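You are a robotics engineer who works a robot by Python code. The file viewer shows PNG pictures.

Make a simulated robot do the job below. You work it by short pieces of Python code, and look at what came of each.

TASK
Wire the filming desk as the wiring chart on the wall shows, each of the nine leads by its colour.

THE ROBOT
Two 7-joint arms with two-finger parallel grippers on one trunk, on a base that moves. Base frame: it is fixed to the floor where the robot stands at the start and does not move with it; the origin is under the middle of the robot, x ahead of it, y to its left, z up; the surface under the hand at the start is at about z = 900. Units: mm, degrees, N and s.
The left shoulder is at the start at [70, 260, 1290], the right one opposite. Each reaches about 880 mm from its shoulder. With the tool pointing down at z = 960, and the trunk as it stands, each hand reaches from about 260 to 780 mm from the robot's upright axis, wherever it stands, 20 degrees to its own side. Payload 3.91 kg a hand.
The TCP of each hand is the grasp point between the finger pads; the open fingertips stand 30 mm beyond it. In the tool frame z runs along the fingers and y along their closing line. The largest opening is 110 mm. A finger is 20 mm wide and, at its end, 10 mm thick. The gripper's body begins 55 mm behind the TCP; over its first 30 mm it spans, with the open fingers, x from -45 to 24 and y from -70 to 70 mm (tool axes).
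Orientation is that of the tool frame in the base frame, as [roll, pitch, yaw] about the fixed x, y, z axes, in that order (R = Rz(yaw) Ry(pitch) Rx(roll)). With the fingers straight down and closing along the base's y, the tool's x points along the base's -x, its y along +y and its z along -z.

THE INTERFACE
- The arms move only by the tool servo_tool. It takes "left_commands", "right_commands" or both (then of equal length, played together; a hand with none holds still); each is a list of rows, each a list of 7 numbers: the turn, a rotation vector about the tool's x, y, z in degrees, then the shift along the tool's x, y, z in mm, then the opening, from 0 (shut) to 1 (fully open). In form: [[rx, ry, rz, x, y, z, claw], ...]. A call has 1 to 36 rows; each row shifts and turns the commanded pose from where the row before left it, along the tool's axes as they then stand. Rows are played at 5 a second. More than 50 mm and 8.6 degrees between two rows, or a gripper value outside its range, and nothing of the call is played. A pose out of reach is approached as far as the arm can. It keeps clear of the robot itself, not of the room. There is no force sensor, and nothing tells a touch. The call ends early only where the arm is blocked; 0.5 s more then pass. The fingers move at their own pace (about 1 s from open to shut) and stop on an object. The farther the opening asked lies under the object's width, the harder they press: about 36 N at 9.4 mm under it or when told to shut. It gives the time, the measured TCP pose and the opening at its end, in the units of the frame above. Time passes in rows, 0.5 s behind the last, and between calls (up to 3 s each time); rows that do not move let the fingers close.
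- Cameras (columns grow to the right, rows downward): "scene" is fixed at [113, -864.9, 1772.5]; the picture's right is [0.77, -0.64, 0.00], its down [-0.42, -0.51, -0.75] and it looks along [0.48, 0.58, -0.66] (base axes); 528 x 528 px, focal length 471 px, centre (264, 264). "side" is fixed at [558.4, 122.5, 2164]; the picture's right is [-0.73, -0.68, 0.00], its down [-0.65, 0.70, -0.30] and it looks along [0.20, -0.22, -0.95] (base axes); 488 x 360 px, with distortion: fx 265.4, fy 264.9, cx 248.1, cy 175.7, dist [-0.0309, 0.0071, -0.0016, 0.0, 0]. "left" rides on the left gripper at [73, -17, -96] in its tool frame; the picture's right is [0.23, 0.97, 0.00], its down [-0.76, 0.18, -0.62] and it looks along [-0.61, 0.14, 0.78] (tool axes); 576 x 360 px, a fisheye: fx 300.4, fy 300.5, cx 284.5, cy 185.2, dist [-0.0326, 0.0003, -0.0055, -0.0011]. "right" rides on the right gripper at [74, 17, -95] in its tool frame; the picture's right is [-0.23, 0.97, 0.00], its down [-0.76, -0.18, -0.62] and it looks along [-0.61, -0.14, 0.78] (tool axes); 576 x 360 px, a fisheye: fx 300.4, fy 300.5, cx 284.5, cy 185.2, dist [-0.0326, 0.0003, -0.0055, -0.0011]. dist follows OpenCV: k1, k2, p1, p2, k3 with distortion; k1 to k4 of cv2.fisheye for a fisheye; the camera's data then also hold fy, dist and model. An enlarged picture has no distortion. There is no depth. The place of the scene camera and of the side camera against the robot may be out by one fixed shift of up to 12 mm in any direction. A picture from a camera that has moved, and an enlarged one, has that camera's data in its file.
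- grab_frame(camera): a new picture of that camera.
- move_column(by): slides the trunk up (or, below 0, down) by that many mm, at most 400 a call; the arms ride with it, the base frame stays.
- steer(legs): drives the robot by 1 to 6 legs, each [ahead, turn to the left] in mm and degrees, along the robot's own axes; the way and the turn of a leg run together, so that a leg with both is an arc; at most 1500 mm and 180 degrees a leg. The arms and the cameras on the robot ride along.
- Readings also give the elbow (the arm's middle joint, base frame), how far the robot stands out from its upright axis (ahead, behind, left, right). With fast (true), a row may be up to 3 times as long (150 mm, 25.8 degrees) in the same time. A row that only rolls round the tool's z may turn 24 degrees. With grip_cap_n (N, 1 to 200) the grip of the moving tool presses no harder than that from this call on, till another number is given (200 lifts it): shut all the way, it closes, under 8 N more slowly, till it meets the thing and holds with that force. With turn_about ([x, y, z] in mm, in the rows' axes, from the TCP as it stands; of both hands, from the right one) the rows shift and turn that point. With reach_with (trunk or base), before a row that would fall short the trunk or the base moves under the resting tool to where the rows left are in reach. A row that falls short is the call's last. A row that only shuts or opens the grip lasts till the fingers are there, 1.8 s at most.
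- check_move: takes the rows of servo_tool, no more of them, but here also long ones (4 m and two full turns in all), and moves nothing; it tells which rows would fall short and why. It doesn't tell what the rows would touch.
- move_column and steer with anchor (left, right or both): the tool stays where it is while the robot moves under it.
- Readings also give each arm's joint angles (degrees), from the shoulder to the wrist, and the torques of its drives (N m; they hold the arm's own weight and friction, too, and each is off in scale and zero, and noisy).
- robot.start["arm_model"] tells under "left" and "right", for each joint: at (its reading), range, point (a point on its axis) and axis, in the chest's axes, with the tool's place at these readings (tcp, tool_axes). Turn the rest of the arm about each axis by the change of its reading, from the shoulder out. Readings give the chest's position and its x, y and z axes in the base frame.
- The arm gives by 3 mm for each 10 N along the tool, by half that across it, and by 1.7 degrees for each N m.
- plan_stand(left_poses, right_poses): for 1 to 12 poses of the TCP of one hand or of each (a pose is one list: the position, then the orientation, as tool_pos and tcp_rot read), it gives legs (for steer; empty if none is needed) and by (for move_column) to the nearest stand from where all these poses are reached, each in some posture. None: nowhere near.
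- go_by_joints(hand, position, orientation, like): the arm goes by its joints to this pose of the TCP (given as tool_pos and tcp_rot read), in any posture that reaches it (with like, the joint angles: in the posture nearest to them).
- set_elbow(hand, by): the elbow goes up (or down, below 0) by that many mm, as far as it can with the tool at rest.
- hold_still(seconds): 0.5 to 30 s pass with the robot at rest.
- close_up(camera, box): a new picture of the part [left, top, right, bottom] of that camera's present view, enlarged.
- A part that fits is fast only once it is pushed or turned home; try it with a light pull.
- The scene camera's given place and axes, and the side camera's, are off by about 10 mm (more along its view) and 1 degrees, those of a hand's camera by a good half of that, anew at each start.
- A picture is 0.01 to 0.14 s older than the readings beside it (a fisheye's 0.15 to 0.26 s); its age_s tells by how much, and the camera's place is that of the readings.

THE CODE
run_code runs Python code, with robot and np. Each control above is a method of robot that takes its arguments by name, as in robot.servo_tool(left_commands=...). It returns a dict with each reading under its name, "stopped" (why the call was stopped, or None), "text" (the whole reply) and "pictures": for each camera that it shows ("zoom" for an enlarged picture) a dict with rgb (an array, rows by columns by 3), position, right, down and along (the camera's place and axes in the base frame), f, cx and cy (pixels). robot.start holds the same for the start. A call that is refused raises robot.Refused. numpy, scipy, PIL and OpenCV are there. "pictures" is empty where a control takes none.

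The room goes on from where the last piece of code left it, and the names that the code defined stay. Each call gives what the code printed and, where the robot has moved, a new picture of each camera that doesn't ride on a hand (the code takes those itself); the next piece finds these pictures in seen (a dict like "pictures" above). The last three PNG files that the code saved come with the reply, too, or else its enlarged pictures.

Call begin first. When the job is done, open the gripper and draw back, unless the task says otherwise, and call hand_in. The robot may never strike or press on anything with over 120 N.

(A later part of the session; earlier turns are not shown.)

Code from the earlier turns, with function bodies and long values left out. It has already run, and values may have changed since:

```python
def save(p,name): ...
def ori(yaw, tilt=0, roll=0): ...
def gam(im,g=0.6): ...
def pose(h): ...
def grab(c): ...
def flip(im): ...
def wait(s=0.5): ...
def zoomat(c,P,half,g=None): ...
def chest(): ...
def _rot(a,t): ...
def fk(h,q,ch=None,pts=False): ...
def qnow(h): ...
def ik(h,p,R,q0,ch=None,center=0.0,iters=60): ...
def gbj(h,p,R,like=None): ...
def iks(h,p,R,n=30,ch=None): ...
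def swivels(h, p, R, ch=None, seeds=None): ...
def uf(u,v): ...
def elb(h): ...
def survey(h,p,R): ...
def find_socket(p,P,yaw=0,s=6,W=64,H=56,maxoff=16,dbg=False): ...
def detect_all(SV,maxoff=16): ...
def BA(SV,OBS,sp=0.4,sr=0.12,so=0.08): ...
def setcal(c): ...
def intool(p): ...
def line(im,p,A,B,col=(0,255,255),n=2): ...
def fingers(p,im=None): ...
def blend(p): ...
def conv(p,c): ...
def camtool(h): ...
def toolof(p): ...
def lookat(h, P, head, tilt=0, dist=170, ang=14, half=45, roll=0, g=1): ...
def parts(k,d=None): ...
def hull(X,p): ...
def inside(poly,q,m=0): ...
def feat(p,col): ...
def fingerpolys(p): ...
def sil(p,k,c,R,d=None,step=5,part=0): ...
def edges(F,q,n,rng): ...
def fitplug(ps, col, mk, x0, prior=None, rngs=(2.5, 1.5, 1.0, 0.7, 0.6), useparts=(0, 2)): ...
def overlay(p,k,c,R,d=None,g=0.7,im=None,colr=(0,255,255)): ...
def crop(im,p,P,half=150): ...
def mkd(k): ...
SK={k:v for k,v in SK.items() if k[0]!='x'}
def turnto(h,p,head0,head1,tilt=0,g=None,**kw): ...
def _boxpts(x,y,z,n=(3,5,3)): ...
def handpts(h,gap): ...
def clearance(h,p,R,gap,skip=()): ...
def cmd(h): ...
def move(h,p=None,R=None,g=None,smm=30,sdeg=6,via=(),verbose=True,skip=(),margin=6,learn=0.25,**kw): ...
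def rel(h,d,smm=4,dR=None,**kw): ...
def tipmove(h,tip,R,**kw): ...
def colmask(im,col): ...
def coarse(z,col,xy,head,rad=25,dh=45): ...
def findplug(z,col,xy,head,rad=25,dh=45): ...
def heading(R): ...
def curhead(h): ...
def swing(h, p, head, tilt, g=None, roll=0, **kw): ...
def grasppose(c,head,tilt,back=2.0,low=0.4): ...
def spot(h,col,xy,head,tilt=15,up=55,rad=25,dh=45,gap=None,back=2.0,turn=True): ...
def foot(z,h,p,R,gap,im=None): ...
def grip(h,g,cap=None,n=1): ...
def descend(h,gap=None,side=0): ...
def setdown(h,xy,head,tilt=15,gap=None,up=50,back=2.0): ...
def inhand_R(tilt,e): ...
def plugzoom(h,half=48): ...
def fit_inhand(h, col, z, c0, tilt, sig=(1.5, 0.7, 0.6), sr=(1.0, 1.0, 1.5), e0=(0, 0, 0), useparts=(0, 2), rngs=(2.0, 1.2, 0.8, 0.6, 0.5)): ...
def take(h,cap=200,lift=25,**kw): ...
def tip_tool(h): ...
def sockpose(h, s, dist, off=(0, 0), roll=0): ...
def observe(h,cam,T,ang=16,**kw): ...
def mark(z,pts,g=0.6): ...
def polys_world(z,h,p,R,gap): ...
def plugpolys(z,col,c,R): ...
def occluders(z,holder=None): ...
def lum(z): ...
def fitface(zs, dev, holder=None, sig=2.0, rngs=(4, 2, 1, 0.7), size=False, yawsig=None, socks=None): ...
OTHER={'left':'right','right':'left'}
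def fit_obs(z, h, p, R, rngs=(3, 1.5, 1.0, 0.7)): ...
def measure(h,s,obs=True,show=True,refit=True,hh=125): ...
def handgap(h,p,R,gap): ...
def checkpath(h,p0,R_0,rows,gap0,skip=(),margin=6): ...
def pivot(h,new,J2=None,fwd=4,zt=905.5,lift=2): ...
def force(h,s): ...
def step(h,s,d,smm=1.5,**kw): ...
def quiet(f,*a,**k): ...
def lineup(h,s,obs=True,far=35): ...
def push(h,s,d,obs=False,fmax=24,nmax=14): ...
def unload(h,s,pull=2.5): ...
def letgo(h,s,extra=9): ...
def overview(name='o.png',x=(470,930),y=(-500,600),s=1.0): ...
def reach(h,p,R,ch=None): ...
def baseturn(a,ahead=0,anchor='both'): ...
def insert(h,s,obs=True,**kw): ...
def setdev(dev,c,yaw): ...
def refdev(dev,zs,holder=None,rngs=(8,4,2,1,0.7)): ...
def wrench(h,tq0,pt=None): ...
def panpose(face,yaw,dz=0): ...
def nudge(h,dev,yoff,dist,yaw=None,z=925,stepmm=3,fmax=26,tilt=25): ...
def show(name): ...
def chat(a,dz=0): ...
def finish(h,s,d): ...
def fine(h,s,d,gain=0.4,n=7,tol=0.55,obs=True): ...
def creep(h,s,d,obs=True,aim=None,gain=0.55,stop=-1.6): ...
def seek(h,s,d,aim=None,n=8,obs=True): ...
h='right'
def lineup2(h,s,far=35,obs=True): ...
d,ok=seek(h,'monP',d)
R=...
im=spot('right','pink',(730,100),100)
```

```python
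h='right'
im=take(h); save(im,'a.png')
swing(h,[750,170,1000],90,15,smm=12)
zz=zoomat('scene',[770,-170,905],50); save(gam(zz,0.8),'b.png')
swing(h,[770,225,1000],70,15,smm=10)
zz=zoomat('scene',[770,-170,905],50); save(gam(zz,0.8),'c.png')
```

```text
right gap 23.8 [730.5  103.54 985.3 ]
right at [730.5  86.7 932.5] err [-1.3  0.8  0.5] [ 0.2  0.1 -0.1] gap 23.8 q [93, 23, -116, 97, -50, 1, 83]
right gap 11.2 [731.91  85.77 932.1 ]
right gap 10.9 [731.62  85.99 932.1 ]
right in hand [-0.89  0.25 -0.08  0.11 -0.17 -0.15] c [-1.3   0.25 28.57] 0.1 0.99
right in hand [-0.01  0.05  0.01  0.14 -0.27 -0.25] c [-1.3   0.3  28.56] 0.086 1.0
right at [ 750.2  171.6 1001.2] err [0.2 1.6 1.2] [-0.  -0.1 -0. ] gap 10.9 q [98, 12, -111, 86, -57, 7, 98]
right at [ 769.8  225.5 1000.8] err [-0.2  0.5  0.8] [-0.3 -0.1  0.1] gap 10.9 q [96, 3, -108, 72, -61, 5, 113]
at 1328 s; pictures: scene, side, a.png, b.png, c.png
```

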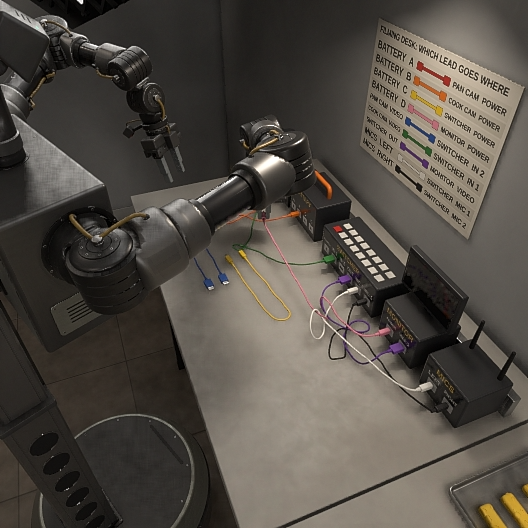

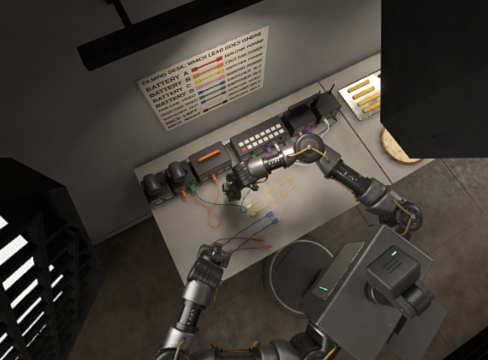

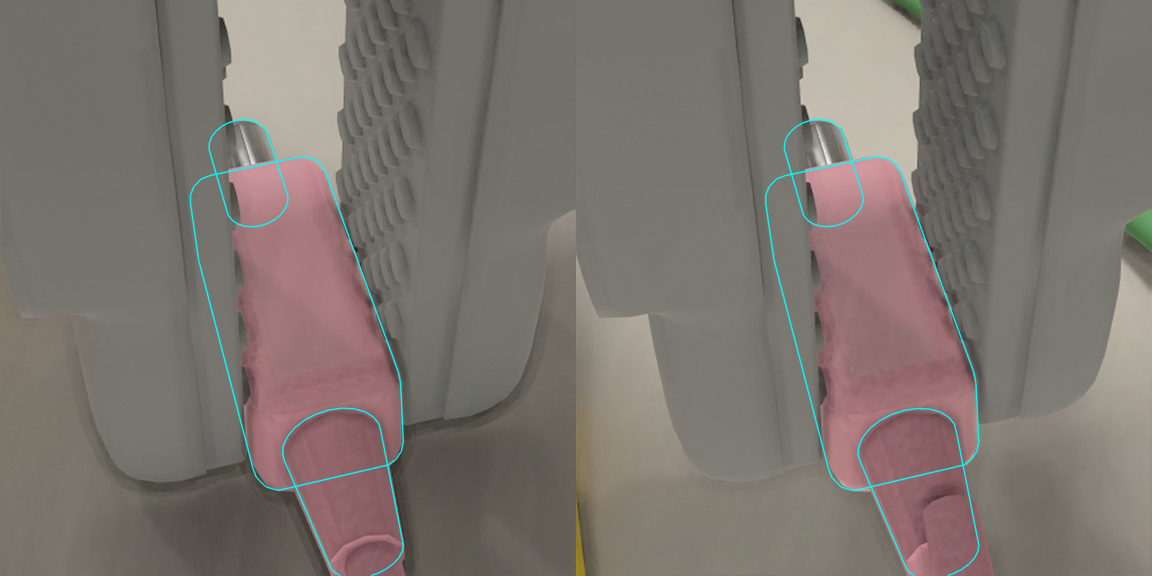

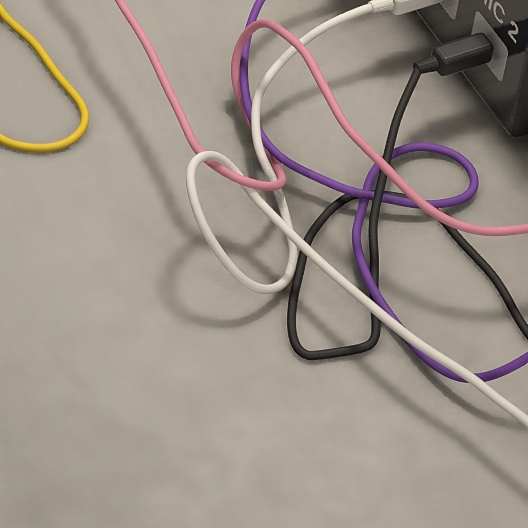

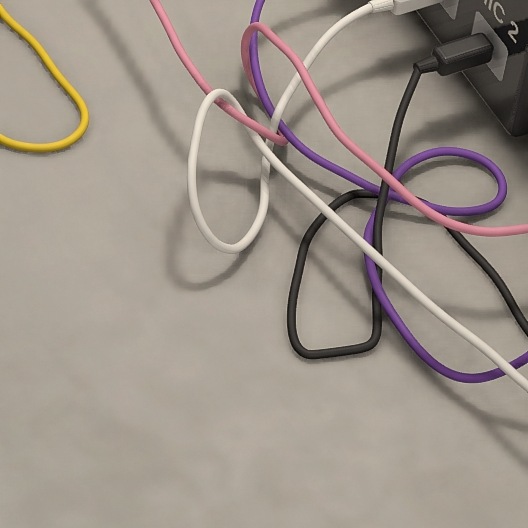

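```python
h='right'; s='D'
swing(h,[815,178,995],15,15,smm=10)
p,R=sockpose(h,s,0); print(clearance(h,p+[10,0,0],R,11)[:4], reach(h,p+[10,0,0],R))
d=lineup2(h,s,obs=False); d=measure(h,s,obs=False); print(qnow(h))
```

```text
right at [816.2 176.2 995.5] err [ 1.2 -1.8  0.5] [-0.1 -0.1 -0. ] gap 10.9 q [92, 4, -104, 67, -73, -7, 161]
[(np.float64(4.127938855852349), 'finger', 'bat'), (np.float64(13.70683891993017), 'body', 'bat'), (np.float64(28.558138901728412), 'body', 'sw'), (np.float64(33.641346210958204), 'finger', 'desk')] [(-140, 7, 180), (-125, 16, 168), (-110, 13, 157), (-95, 8, 148), (-80, 6, 140), (-65, 5, 134), (-50, 5, 127), (-35, 7, 120), (-20, 12, 109)]
right in hand [-0.01 -0.01  0.    0.08 -0.44 -0.26] c [-1.29  0.3  28.56] 0.077 1.0
 own   [-11.02  -0.81   1.67] face [ 0.2  -0.54 -1.11] 90 0.01 1.0
 tip - hole [-11.02  -0.81   1.67]   plug angles [ 0.08 -0.25 -0.05]
  creep [-8.64  0.19  0.08]
  creep [-7.46  1.54  0.98]
  creep [-5.66  0.94  0.27]
  creep [-2.23 -0.05  1.15]
  creep [-0.84  0.73  0.64]
right in hand [-0.01 -0.   -0.    0.08 -0.43 -0.26] c [-1.29  0.3  28.56] 0.071 1.0
 own   [-0.75  0.7   0.73] face [ 0.12 -1.56 -0.55] 90 0.02 1.0
 tip - hole [-0.75  0.7   0.73]   plug angles [-0.   -0.21 -0.03]
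[  88.1   -3.2 -106.5   42.7  -71.9   -3.3  159.8]
at 1340 s; pictures: scene, side, m.png
```

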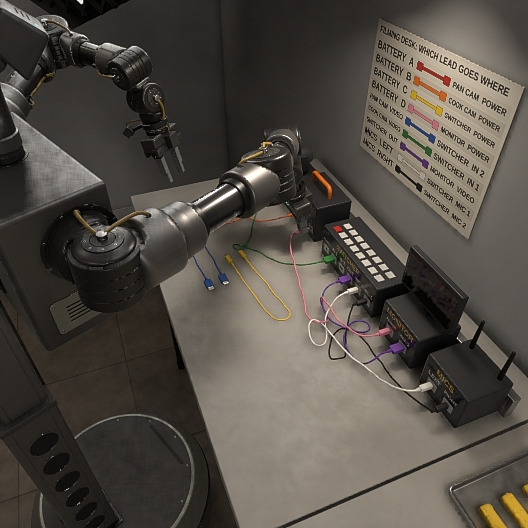

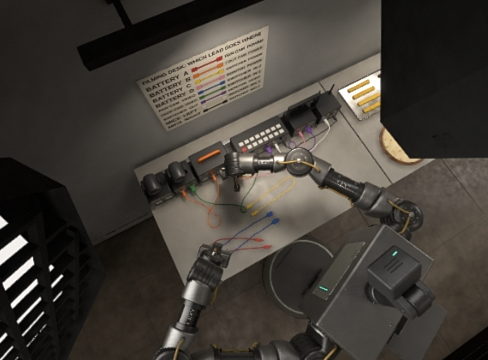

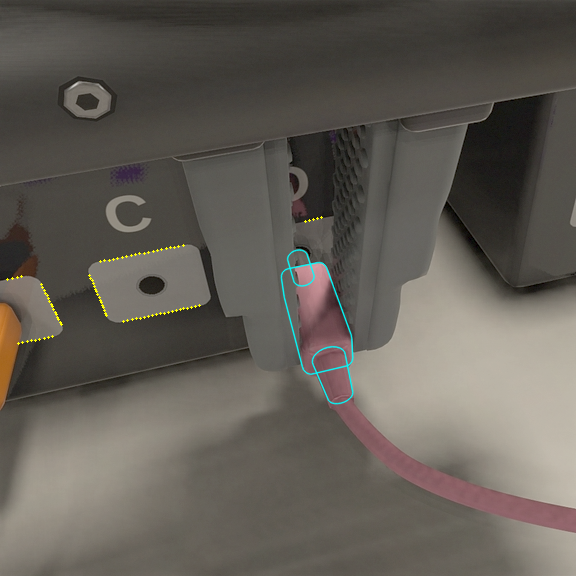

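```python
def finish(h,s,d,obs=True):
    d,ok=push(h,s,d); print('seated' if ok else 'NOT seated')
    if not ok: measure(h,s,obs=obs,refit=False); return False
    d2=unload(h,s)
    if d2[0]>d[0]-1.0:
        letgo(h,s); wait(); z=zoomat(OTHER[h] if obs else h,SK[s]+[-12,0,0],25 if obs else 70); save(flip(gam(z,0.7)),'b.png'); return True
    print('came out?'); measure(h,s,obs=obs,refit=False); return False
d,ok=seek(h,s,d,obs=False); print(ok)
if ok and finish(h,s,d,obs=False):
    swing('right',[780,-50,1100],60,15)
    z=overview()
```

```text
seek [ 0.13  0.4  -0.63] F [ 0.2 -0.  -0.4]
  seek [ 0.9   0.38 -0.53] F [ 1.8  0.1 -0.5]
  seek [ 1.7   0.35 -0.45] F [ 1.9 -1.   2.9]
True
  push [ 3.44  0.38 -0.51] F [ 5.3 -0.1  2.6]
  push [ 4.28  0.35 -0.49] F [ 9.  -0.2  1.6]
  push [ 8.55  0.38 -0.42] F [8.4 0.3 0.5]
  push [ 8.79  0.39 -0.33] F [11.4  1.5 -1.2]
  push [ 8.92  0.41 -0.38] F [16.5  2.6  1.1]
seated
  pulled [ 8.82  0.39 -0.3 ] F [-4.8 -1.5  0.5]
right at [ 780.9  -47.  1100.4] err [0.9 3.  0.4] [-0.  -0.1 -0.1] gap 20.8 q [107, 45, -102, 113, -72, 3, 121]
at 1358 s; pictures: scene, side, m.png, b.png, o.png
```

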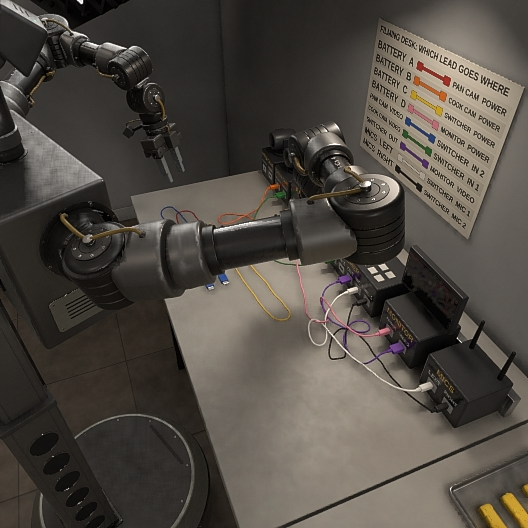

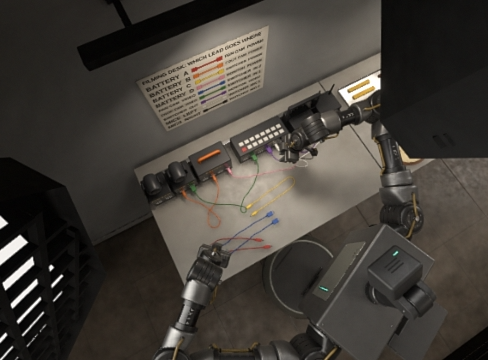

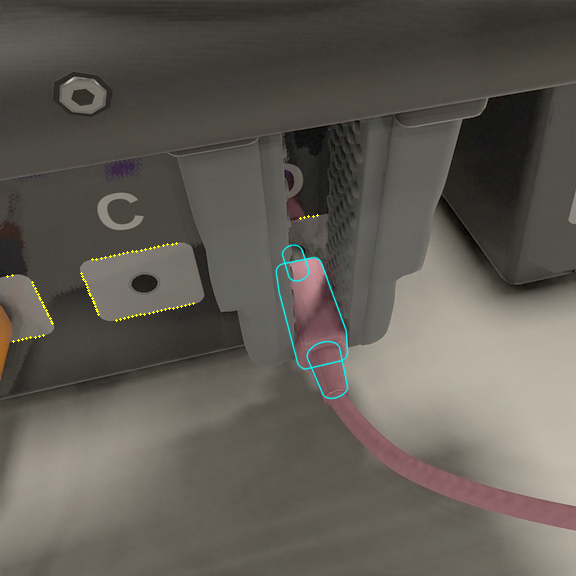

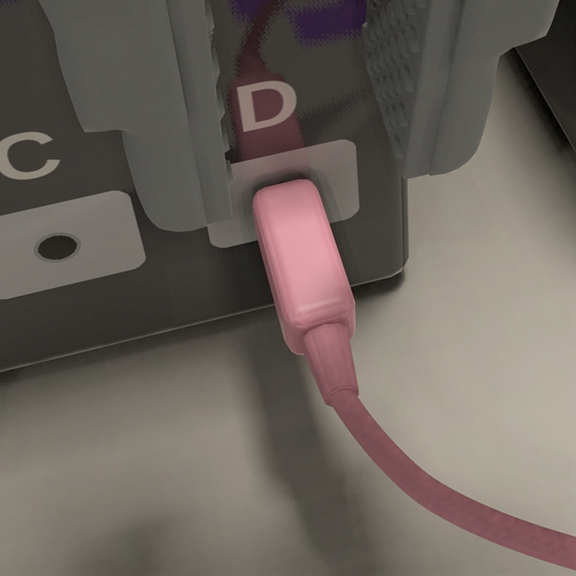

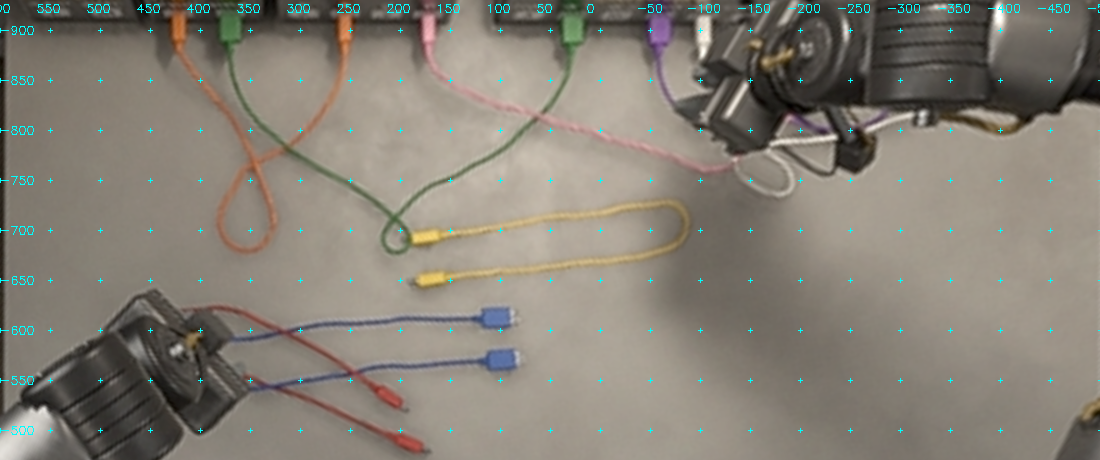

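```python
swing('left',[540,380,1110],-46,15)
baseturn(3.5,anchor='left')
im=spot('right','yellow',(648,168),97); save(im,'a.png'); print(handgap() if 0 else '')
```

```text
left at [ 538.8  380.  1109.1] err [-1.2 -0.  -0.9] [ 0.2 -0.1  0.3] gap 49.6 q [111, 44, -105, 124, -67, 9, 104]
base None [ 192.   -1. 1295.] heading 25.9 [array([-1., -1.,  0.]), array([ 1., 36., -1.])] [ 315.  585. 1394.] [ 725. -304. 1370.] []
right at [648.  174.2 985.8] err [ 0.6  1.  -1.2] [-0.1 -0.1 -0.3] gap 49.8 q [93, 16, -104, 106, -62, -6, 108]
yellow coarse [  1.19 646.   166.5   96.  ] fit [645.79 165.77  97.46] 0.08 1.0
at 1364 s; pictures: scene, side, a.png
```

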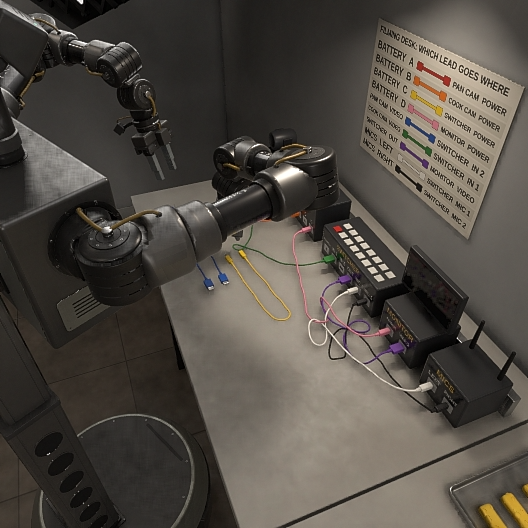

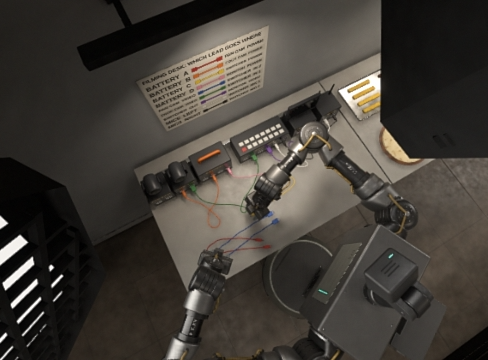

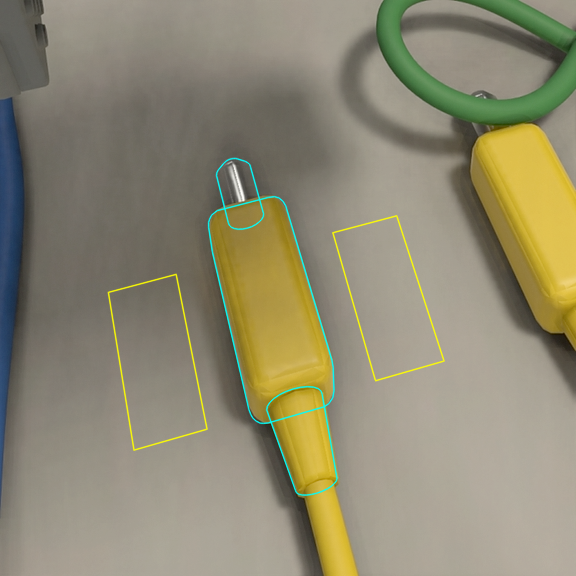

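```python
im=spot('right','yellow',(688,172),95,rad=15); save(im,'a.png')
```

```text
right at [687.5 175.7 987.3] err [-0.1 -1.5  0.3] [-0.   0.1  0.3] gap 49.8 q [93, 17, -104, 99, -62, -2, 102]
yellow coarse [  1.19 686.   174.    98.  ] fit [686.14 172.71  97.78] 0.055 0.99
at 1366 s; pictures: scene, side, a.png
```

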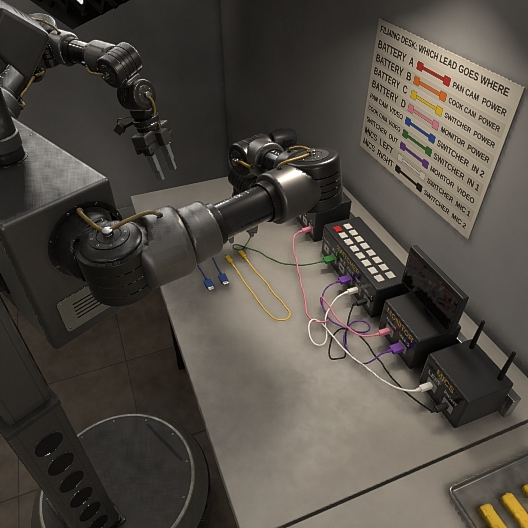

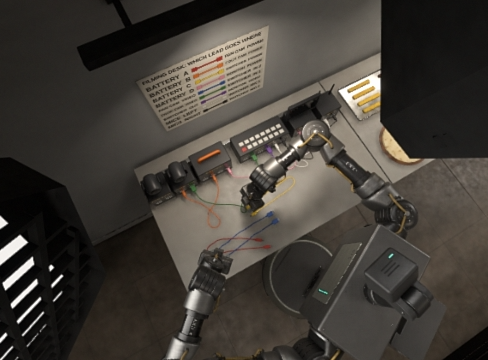

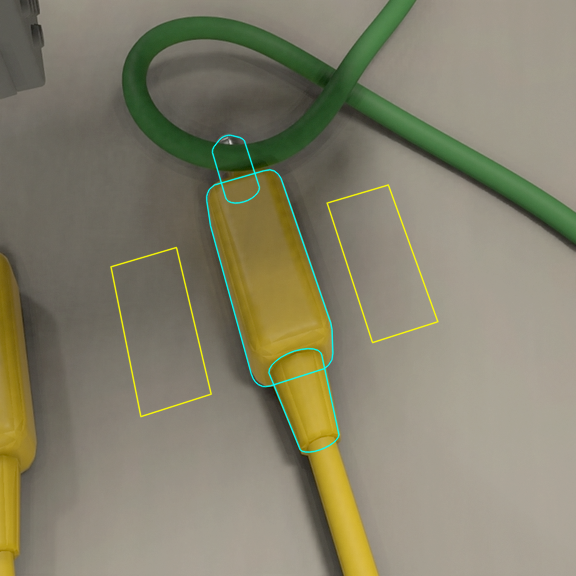

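```python
h='right'; s='C'
im=take(h,lift=3); save(im,'a.png')
rel(h,[2,-20,6],smm=6); rel(h,[0,0,45],smm=10)
swing(h,[810,205,1005],15,15,smm=15)
p,R=sockpose(h,s,0); print(clearance(h,p+[10,0,0],R,11)[:4], reach(h,p+[10,0,0],R))
d=lineup2(h,s,obs=False); d=measure(h,s,obs=False); print(qnow(h))
```

```text
right gap 23.8 [687.6  175.97 986.9 ]
right at [687.5 164.6 933.4] err [0.  1.6 1.4] [-0.2  0.3 -0. ] gap 23.8 q [89, 18, -109, 98, -56, -5, 97]
right gap 11.4 [687.42 164.21 933.1 ]
right gap 10.8 [687.55 164.46 933.8 ]
right in hand [ 1.73  0.05  0.31  0.05 -0.15 -0.06] c [-2.12  0.05 29.26] 0.098 0.97
right in hand [ 0.07  0.04  0.1   0.14 -0.35 -0.15] c [-2.21  0.09 29.19] 0.103 1.0
right at [689.3 145.2 940.9] err [ 0.2  1.7 -0.7] [ 0.2 -0.1 -0. ] gap 10.8 q [90, 21, -108, 102, -57, -6, 97]
right at [689.3 143.1 985.6] err [ 0.1 -0.9 -0.8] [ 0. -0.  0.] gap 10.8 q [94, 22, -106, 105, -61, -2, 100]
right at [ 810.4  205.9 1005.5] err [0.4 0.9 0.5] [-0.2  0.1 -0.3] gap 10.8 q [94, 5, -102, 67, -76, -6, 164]
[(np.float64(5.159343331143887), 'finger', 'bat'), (np.float64(14.123924178673633), 'body', 'bat'), (np.float64(33.99352514002271), 'finger', 'desk'), (np.float64(44.10904113981032), 'body', 'sw')] [(-140, 7, 181), (-125, 15, 168), (-110, 12, 157), (-95, 7, 147), (-80, 6, 140), (-65, 6, 133), (-50, 6, 127), (-35, 8, 121), (-20, 13, 111)]
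right in hand [-0.01  0.    0.    0.09 -0.53 -0.16] c [-2.21  0.09 29.18] 0.084 1.0
 own   [-10.54   0.81   1.81] face [ 0.65 -1.13 -0.45] 89 0.03 1.0
 tip - hole [-10.54   0.81   1.81]   plug angles [ 0.19 -0.2  -0.21]
  creep [-8.83  1.06 -0.09]
  creep [-6.67  0.7   0.4 ]
  creep [-4.43  0.29 -0.12]
  creep [-3.04 -0.27  0.59]
  creep [-0.94  0.24  0.26]
right in hand [-0.01  0.01  0.    0.06 -0.54 -0.16] c [-2.21  0.1  29.19] 0.092 1.0
 own   [-0.99  0.33  0.28] face [ 0.91 -0.76  0.04] 91 0.04 1.0
 tip - hole [-0.99  0.33  0.28]   plug angles [ 0.1  -0.33 -0.24]
[  88.4   -5.4 -107.4   36.1  -73.    -1.1  159.2]
at 1386 s; pictures: scene, side, a.png, m.png
```

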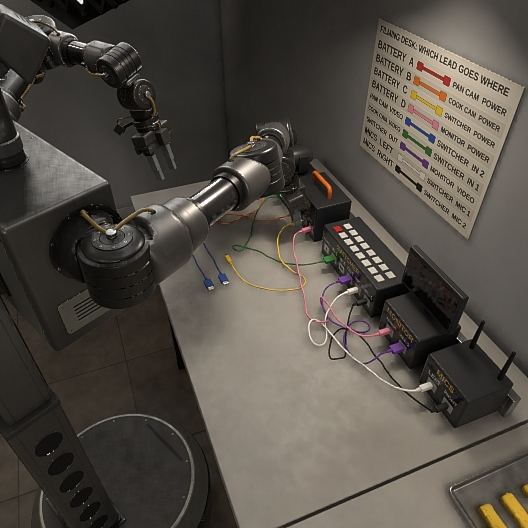

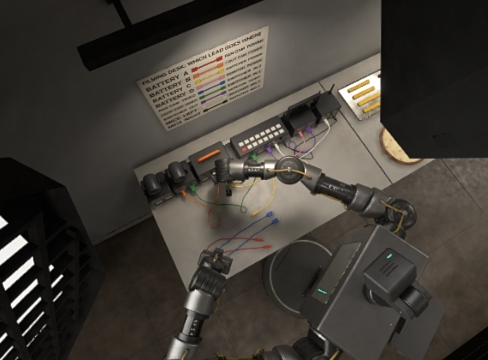

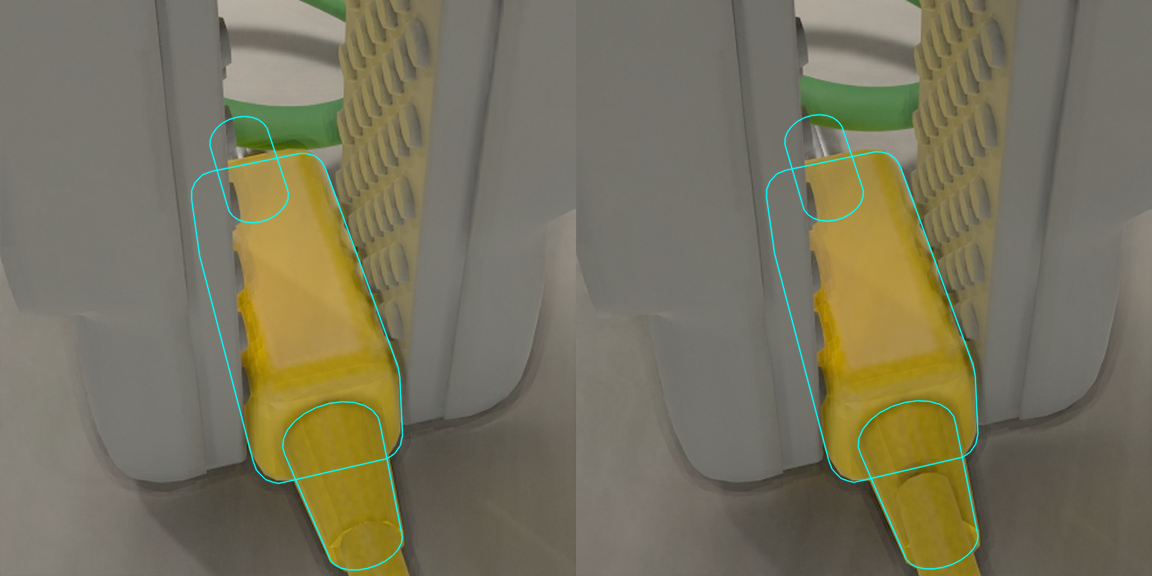

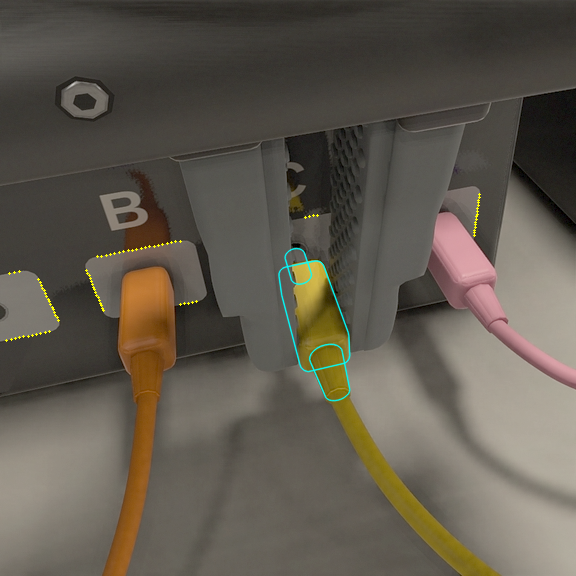

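```python
d,ok=seek(h,s,d,obs=False); print(ok,qnow(h))
if ok and finish(h,s,d,obs=False):
    swing('right',[760,50,1080],60,15)
    baseturn(-12,anchor='right')
    z=overview()
```

```text
seek [ 0.35  0.16 -0.72] F [0.3 1.8 0.1]
  seek [ 1.81  0.14 -0.53] F [2.4 1.4 4. ]
True [  88.2   -5.9 -107.8   33.8  -72.8    0.3  157.8]
  push [ 3.53  0.14 -0.64] F [5.6 1.1 2.7]
  push [ 5.03  0.14 -0.68] F [9.7 1.5 2.3]
  push [ 8.05  0.1  -0.61] F [ 9.2  1.2 -0.3]
  push [ 9.56  0.14 -0.71] F [11.4  1.3  2.3]
  push [ 9.57  0.13 -0.67] F [13.4  3.7  2.7]
seated
  pulled [ 9.49  0.09 -0.49] F [-3.4 -1.1  1.4]
right at [ 759.    52.1 1080.7] err [-1.   2.1  0.7] [ 0.   0.2 -0. ] gap 20.9 q [106, 36, -102, 112, -71, 1, 133]
base None [ 193.   -1. 1284.] heading 14.0 [array([ 70., -80.,   0.]), array([ 2.,  1., -1.])] [ 432.  547. 1389.] [ 692. -239. 1366.] []
at 1406 s; pictures: scene, side, m.png, b.png, o.png
```

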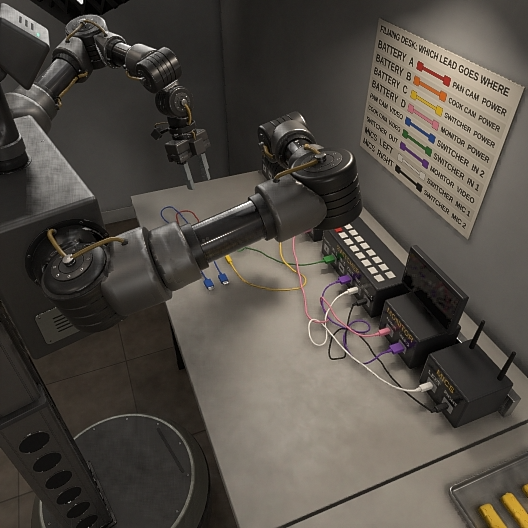

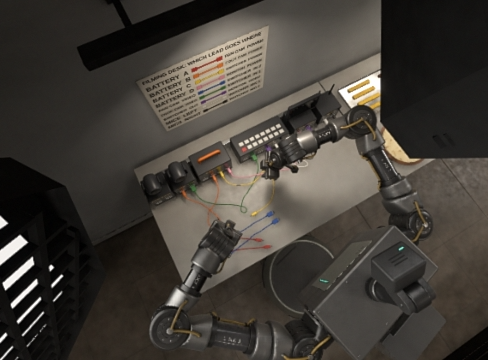

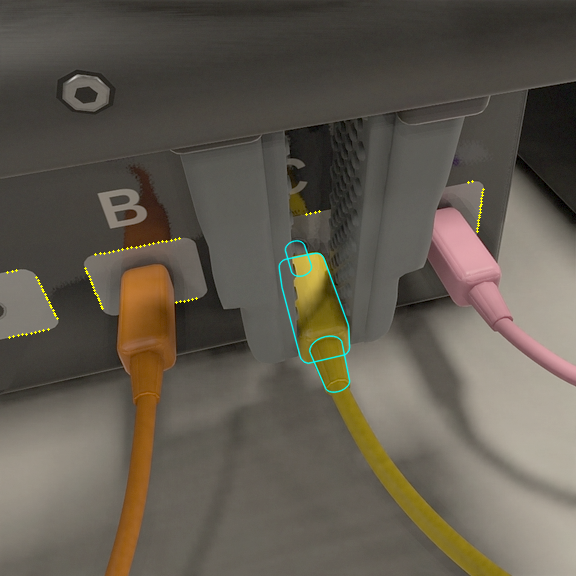

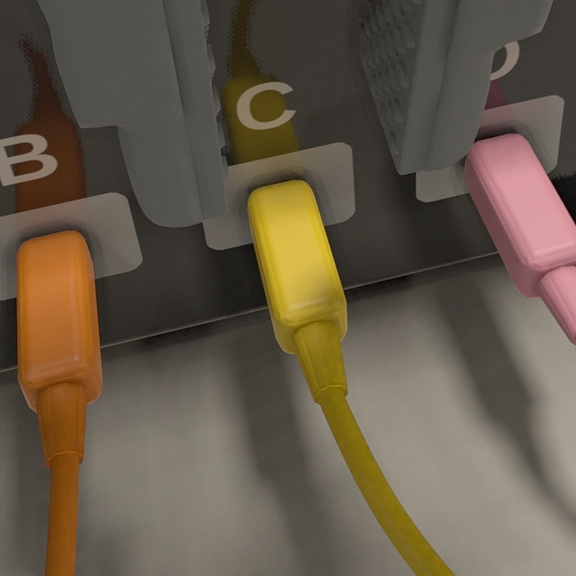

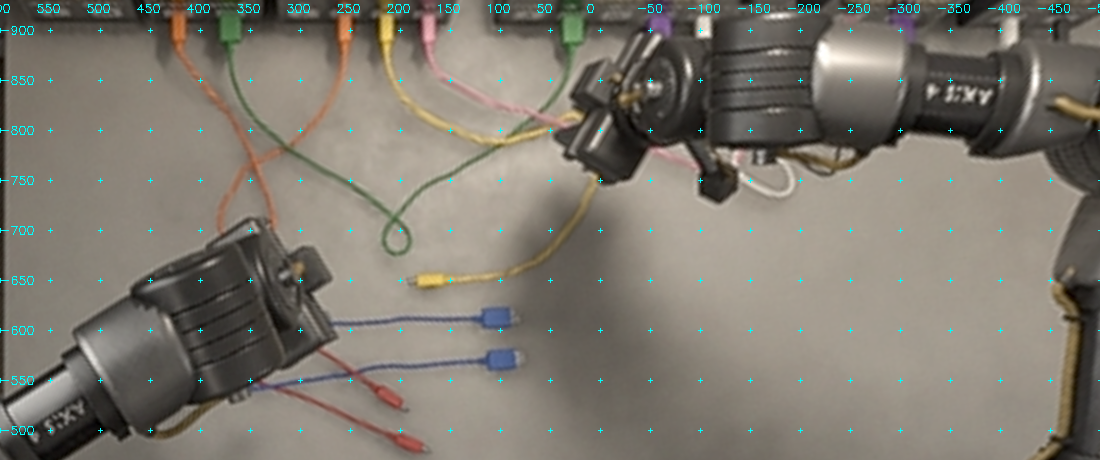

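```python
swing('left',[640,430,1100],-60,15); print(elb('left'))
im=spot('right','yellow',(646,166),93); save(im,'a.png')
```

```text
left at [ 641.   428.9 1099.6] err [ 1.  -1.1 -0.4] [ 0.2  0.1 -0.2] gap 49.6 q [110, 48, -108, 101, -70, 18, 72]
[ 389.  584. 1371.]
right at [644.2 167.3 988.1] err [-1.5 -4.   1.1] [-0.2  0.1  0.3] gap 50.0 q [95, 1, -105, 95, -60, 0, 105]
yellow coarse [  1.2 644.5 168.5  92. ] fit [644.57 167.3   92.33] 0.062 1.0
at 1410 s; pictures: scene, side, a.png
```

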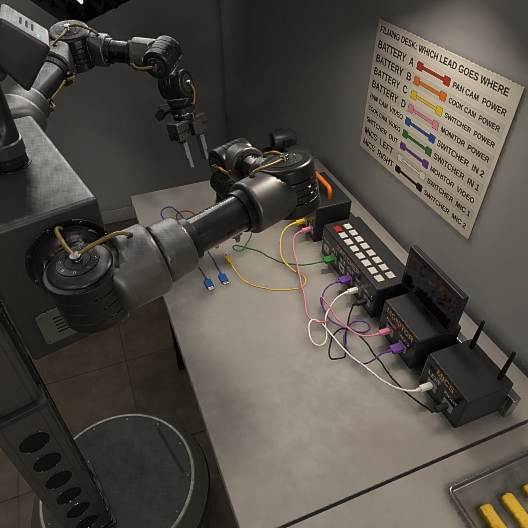

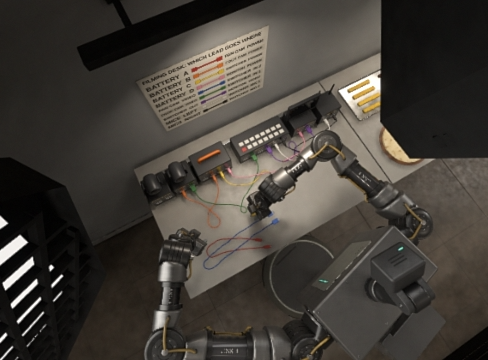

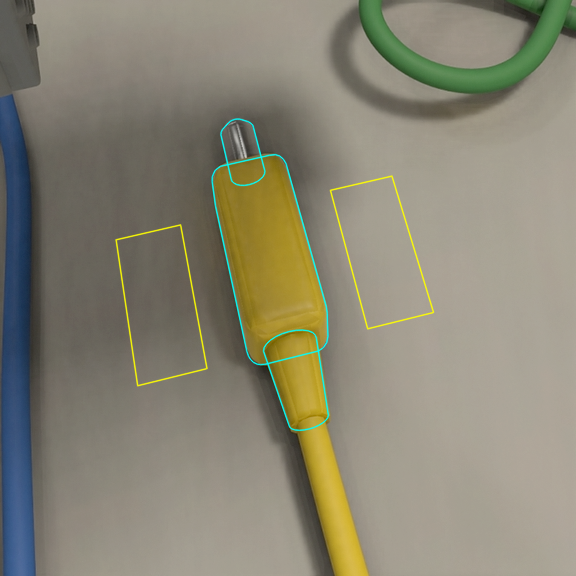

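```python
h='right'; s='swP'
im=take(h); save(im,'a.png')
swing(h,[600,130,1000],110,15,smm=15)
swing(h,[700,110,1040],60,15,smm=15)
swing(h,[815,80,1005],10,15,smm=15)
p,R=sockpose(h,s,0); print(clearance(h,p+[10,0,0],R,11)[:4], reach(h,p+[10,0,0],R))
g=grab(h); save(flip(gam(g,0.7)),'b.png')
zz=zoomat('scene',[800,40,920],50); save(gam(zz,0.8),'c.png')
```

```text
right gap 23.9 [645.3  166.88 986.8 ]
right at [646.2 158.9 932.3] err [1.2 1.4 0.3] [-0.2  0.2 -0.1] gap 23.9 q [89, 2, -108, 93, -58, -5, 102]
right gap 11.2 [646.28 159.2  932.2 ]
right gap 10.7 [646.38 158.91 932.2 ]
right in hand [ 0.43  0.19  0.15  0.16 -0.23 -0.13] c [-2.05  0.19 27.82] 0.097 1.0
right in hand [ 0.02  0.04  0.05  0.31 -0.4  -0.25] c [-2.09  0.23 27.78] 0.068 1.0
right at [600.9 131.3 999.3] err [ 0.9  1.3 -0.7] [-0.  -0.2 -0.2] gap 10.7 q [96, 6, -105, 108, -60, 0, 96]
right at [ 701.7  112.3 1040. ] err [1.7 2.3 0. ] [-0.1  0.2 -0.1] gap 10.7 q [100, 9, -102, 101, -68, -2, 136]
right at [ 813.6   82.1 1007. ] err [-1.4  2.1  2. ] [ 0.2 -0.4 -0.1] gap 10.7 q [94, 6, -104, 76, -74, -7, 164]
[(np.float64(4.730866566929748), 'finger', 'sw'), (np.float64(13.746755166163805), 'body', 'bat'), (np.float64(27.84882914763173), 'body', 'sw'), (np.float64(32.47161425579657), 'finger', 'desk')] [(-140, 7, 179), (-125, 20, 167), (-110, 15, 158), (-95, 8, 150), (-80, 3, 143), (-5, 8, 99)]
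at 1422 s; pictures: scene, side, a.png, b.png, c.png
```

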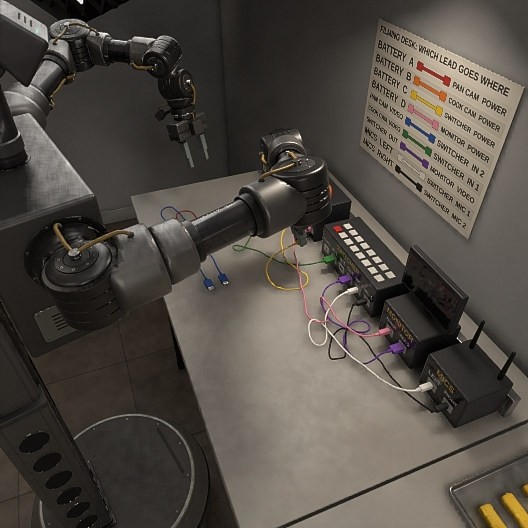

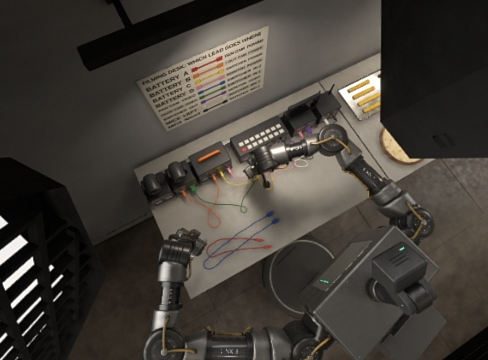

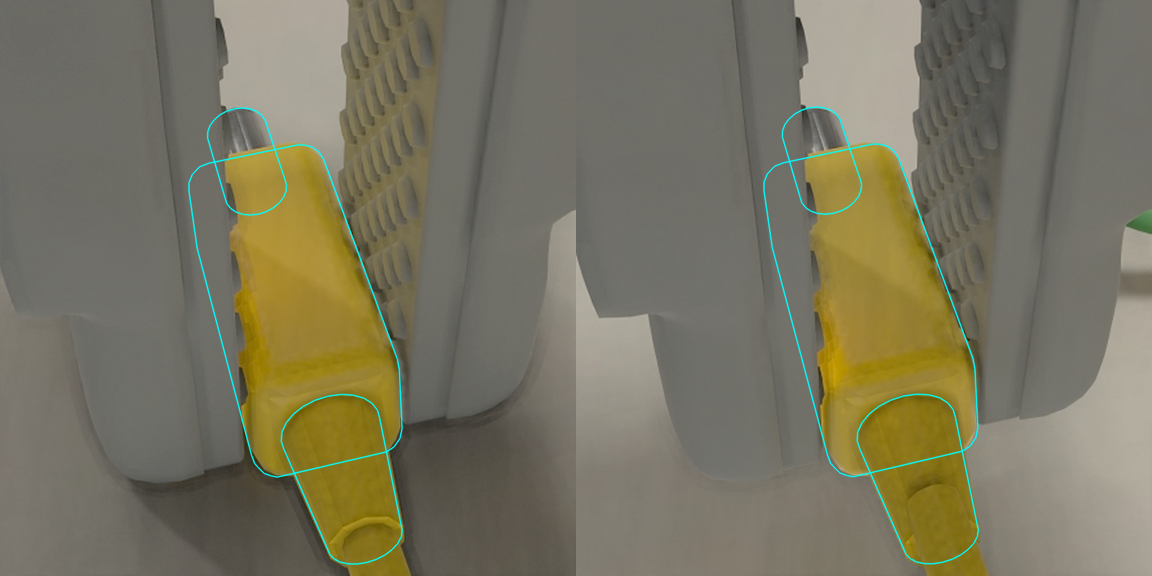

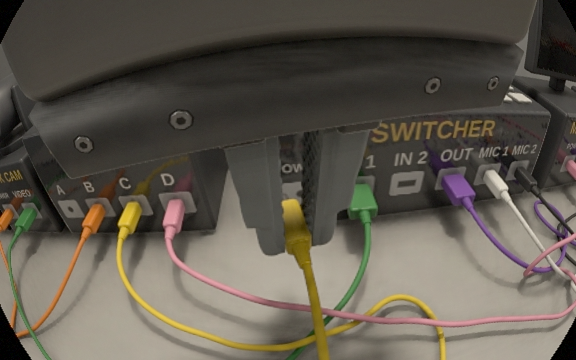

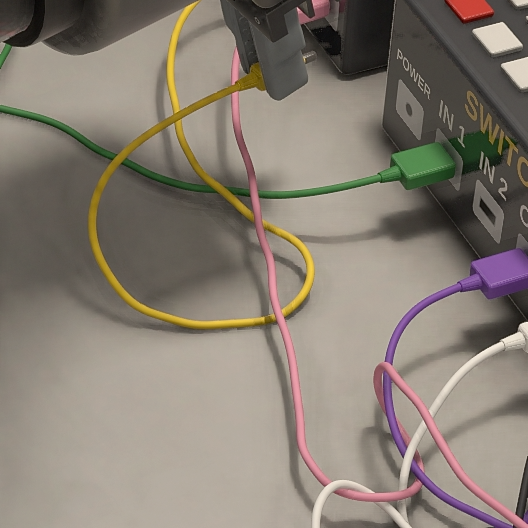

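```python
d=lineup2(h,s,far=25,obs=False); d=measure(h,s,obs=False); print(qnow(h))
d,ok=seek(h,s,d,obs=False); print(ok,qnow(h))
if ok and finish(h,s,d,obs=False):
    swing('right',[760,-200,1100],70,15)
    swing('left',[720,400,1100],-60,15)
    baseturn(-12,anchor=None)
    z=overview()
```

```text
right in hand [ 0.02 -0.03  0.02  0.33 -0.51 -0.26] c [-2.11  0.2  27.76] 0.071 1.0
 own   [-9.98 -1.6  -0.24] face [ 0.95 -0.17 -0.79] 43 0.02 1.0
 tip - hole [-9.98 -1.6  -0.24]   plug angles [ 0.21 -0.01 -0.12]
  creep [-9.31  1.49 -0.19]
  creep [-7.71  0.65  0.83]
  creep [-5.07  0.26  0.33]
  creep [-2.12  0.33 -0.31]
right in hand [ 0.01 -0.01  0.02  0.3  -0.52 -0.26] c [-2.11  0.21 27.76] 0.069 1.0
 own   [-2.14  0.32 -0.31] face [ 1.27 -0.08 -0.16] 48 0.03 1.0
 tip - hole [-2.14  0.32 -0.31]   plug angles [ 0.19 -0.03 -0.1 ]
[  90.8    1.  -109.1   56.1  -69.4   -2.6  160.8]
  seek [0.41 0.09 0.07] F [ 1.1 -0.7 -1.9]
  seek [ 0.57 -0.02  0.17] F [ 0.6 -2.   0.8]
  seek [ 2.08 -0.05  0.06] F [ 3.1 -1.4 -0.1]
True [  90.7    0.6 -109.3   54.3  -69.1   -1.7  159.5]
  push [ 3.54 -0.02  0.12] F [ 5.2 -2.5  2.1]
  push [4.61 0.01 0.1 ] F [ 9.  -1.3 -0.8]
  push [ 8.09 -0.07 -0.08] F [8.5 0.2 0.2]
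  push [8.99 0.22 0.14] F [10.9  0.9 -1.1]
  push [9.07 0.25 0.11] F [16.   2.  -0.1]
seated
  pulled [9.13 0.15 0.21] F [-3.5 -1.2 -0.5]
right at [ 759.8 -199.7 1098.9] err [-0.2  0.3 -1.1] [-0.  -0.  -0.2] gap 20.7 q [110, 56, -105, 113, -72, 10, 93]
left at [ 718.9  399.  1099.3] err [-1.1 -1.  -0.7] [ 0.3  0.4 -0.2] gap 49.6 q [107, 35, -108, 84, -69, 21, 68]
base None [ 190.   -0. 1287.] heading 2.1 [array([  71., -118.,    1.]), array([ -54., -113.,    1.])] [ 559.  465. 1373.] [ 506. -547. 1360.] []
at 1452 s; pictures: scene, side, m.png, b.png, o.png
```

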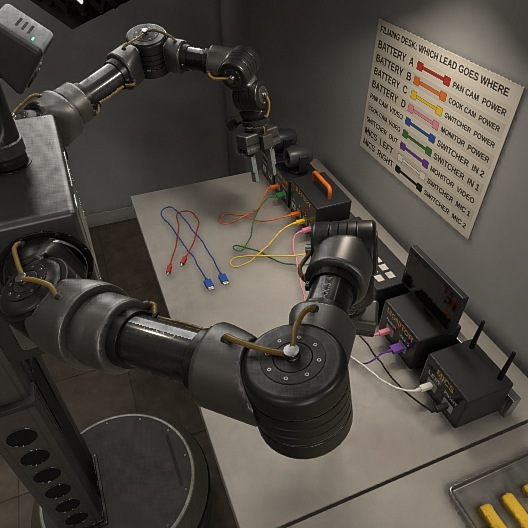

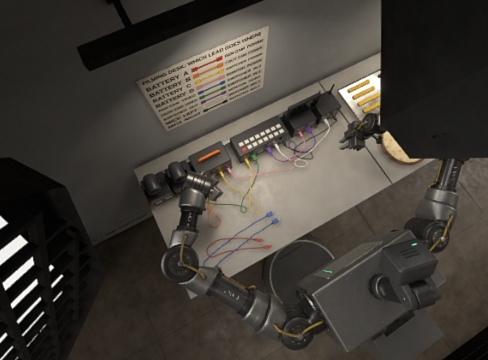

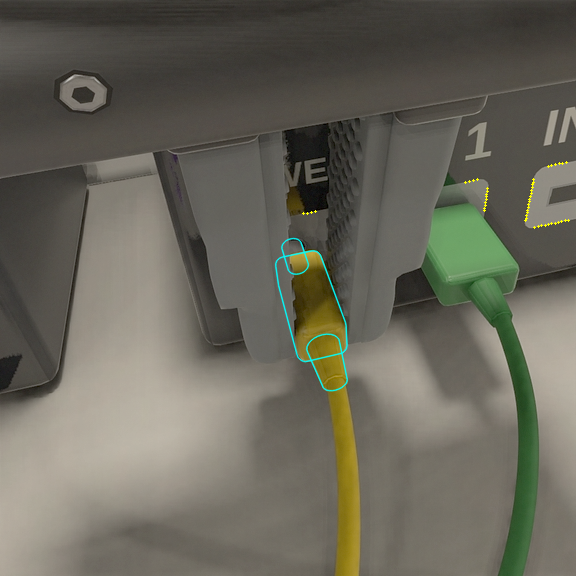

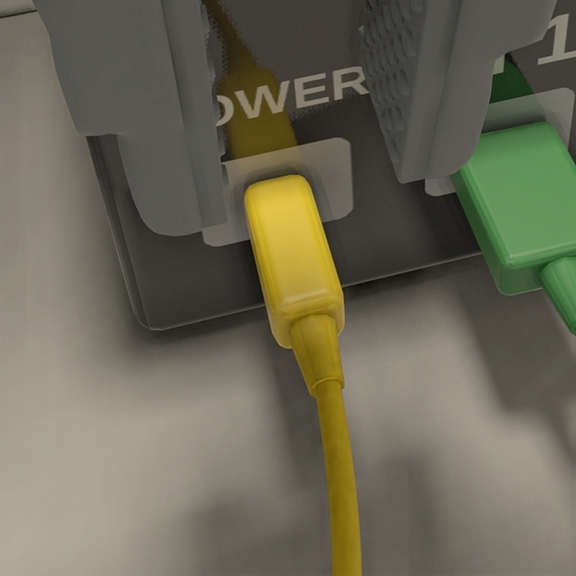

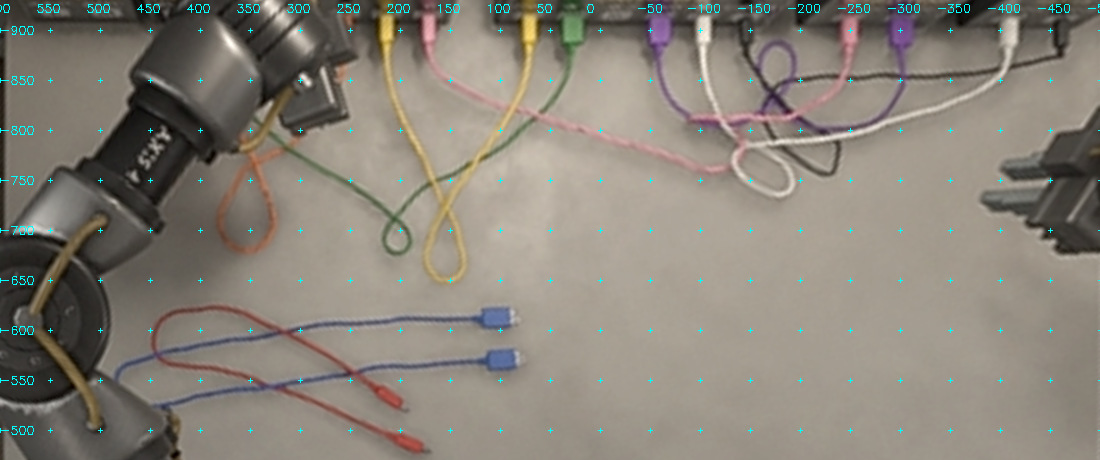

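```python
p,R=grasppose([533,210,905],-125,15); print(reach('left',p,R))
im=spot('left','red',(533,210),-125); save(im,'a.png'); print(elb('left'))
```

```text
[(-140, 7, 48), (-125, 15, 47), (-110, 15, 46), (-95, 10, 46)]
left at [528.7 205.5 987. ] err [-1.3 -0.2  0. ] [-0.  -0.2 -0.2] gap 49.6 q [96, 39, -111, 135, -62, 0, 56]
red coarse [   1.19  526.5   204.5  -122.  ] fit [ 527.03  205.5  -123.92] 0.062 1.0
[ 558.  484. 1313.]
at 1455 s; pictures: scene, side, a.png
```

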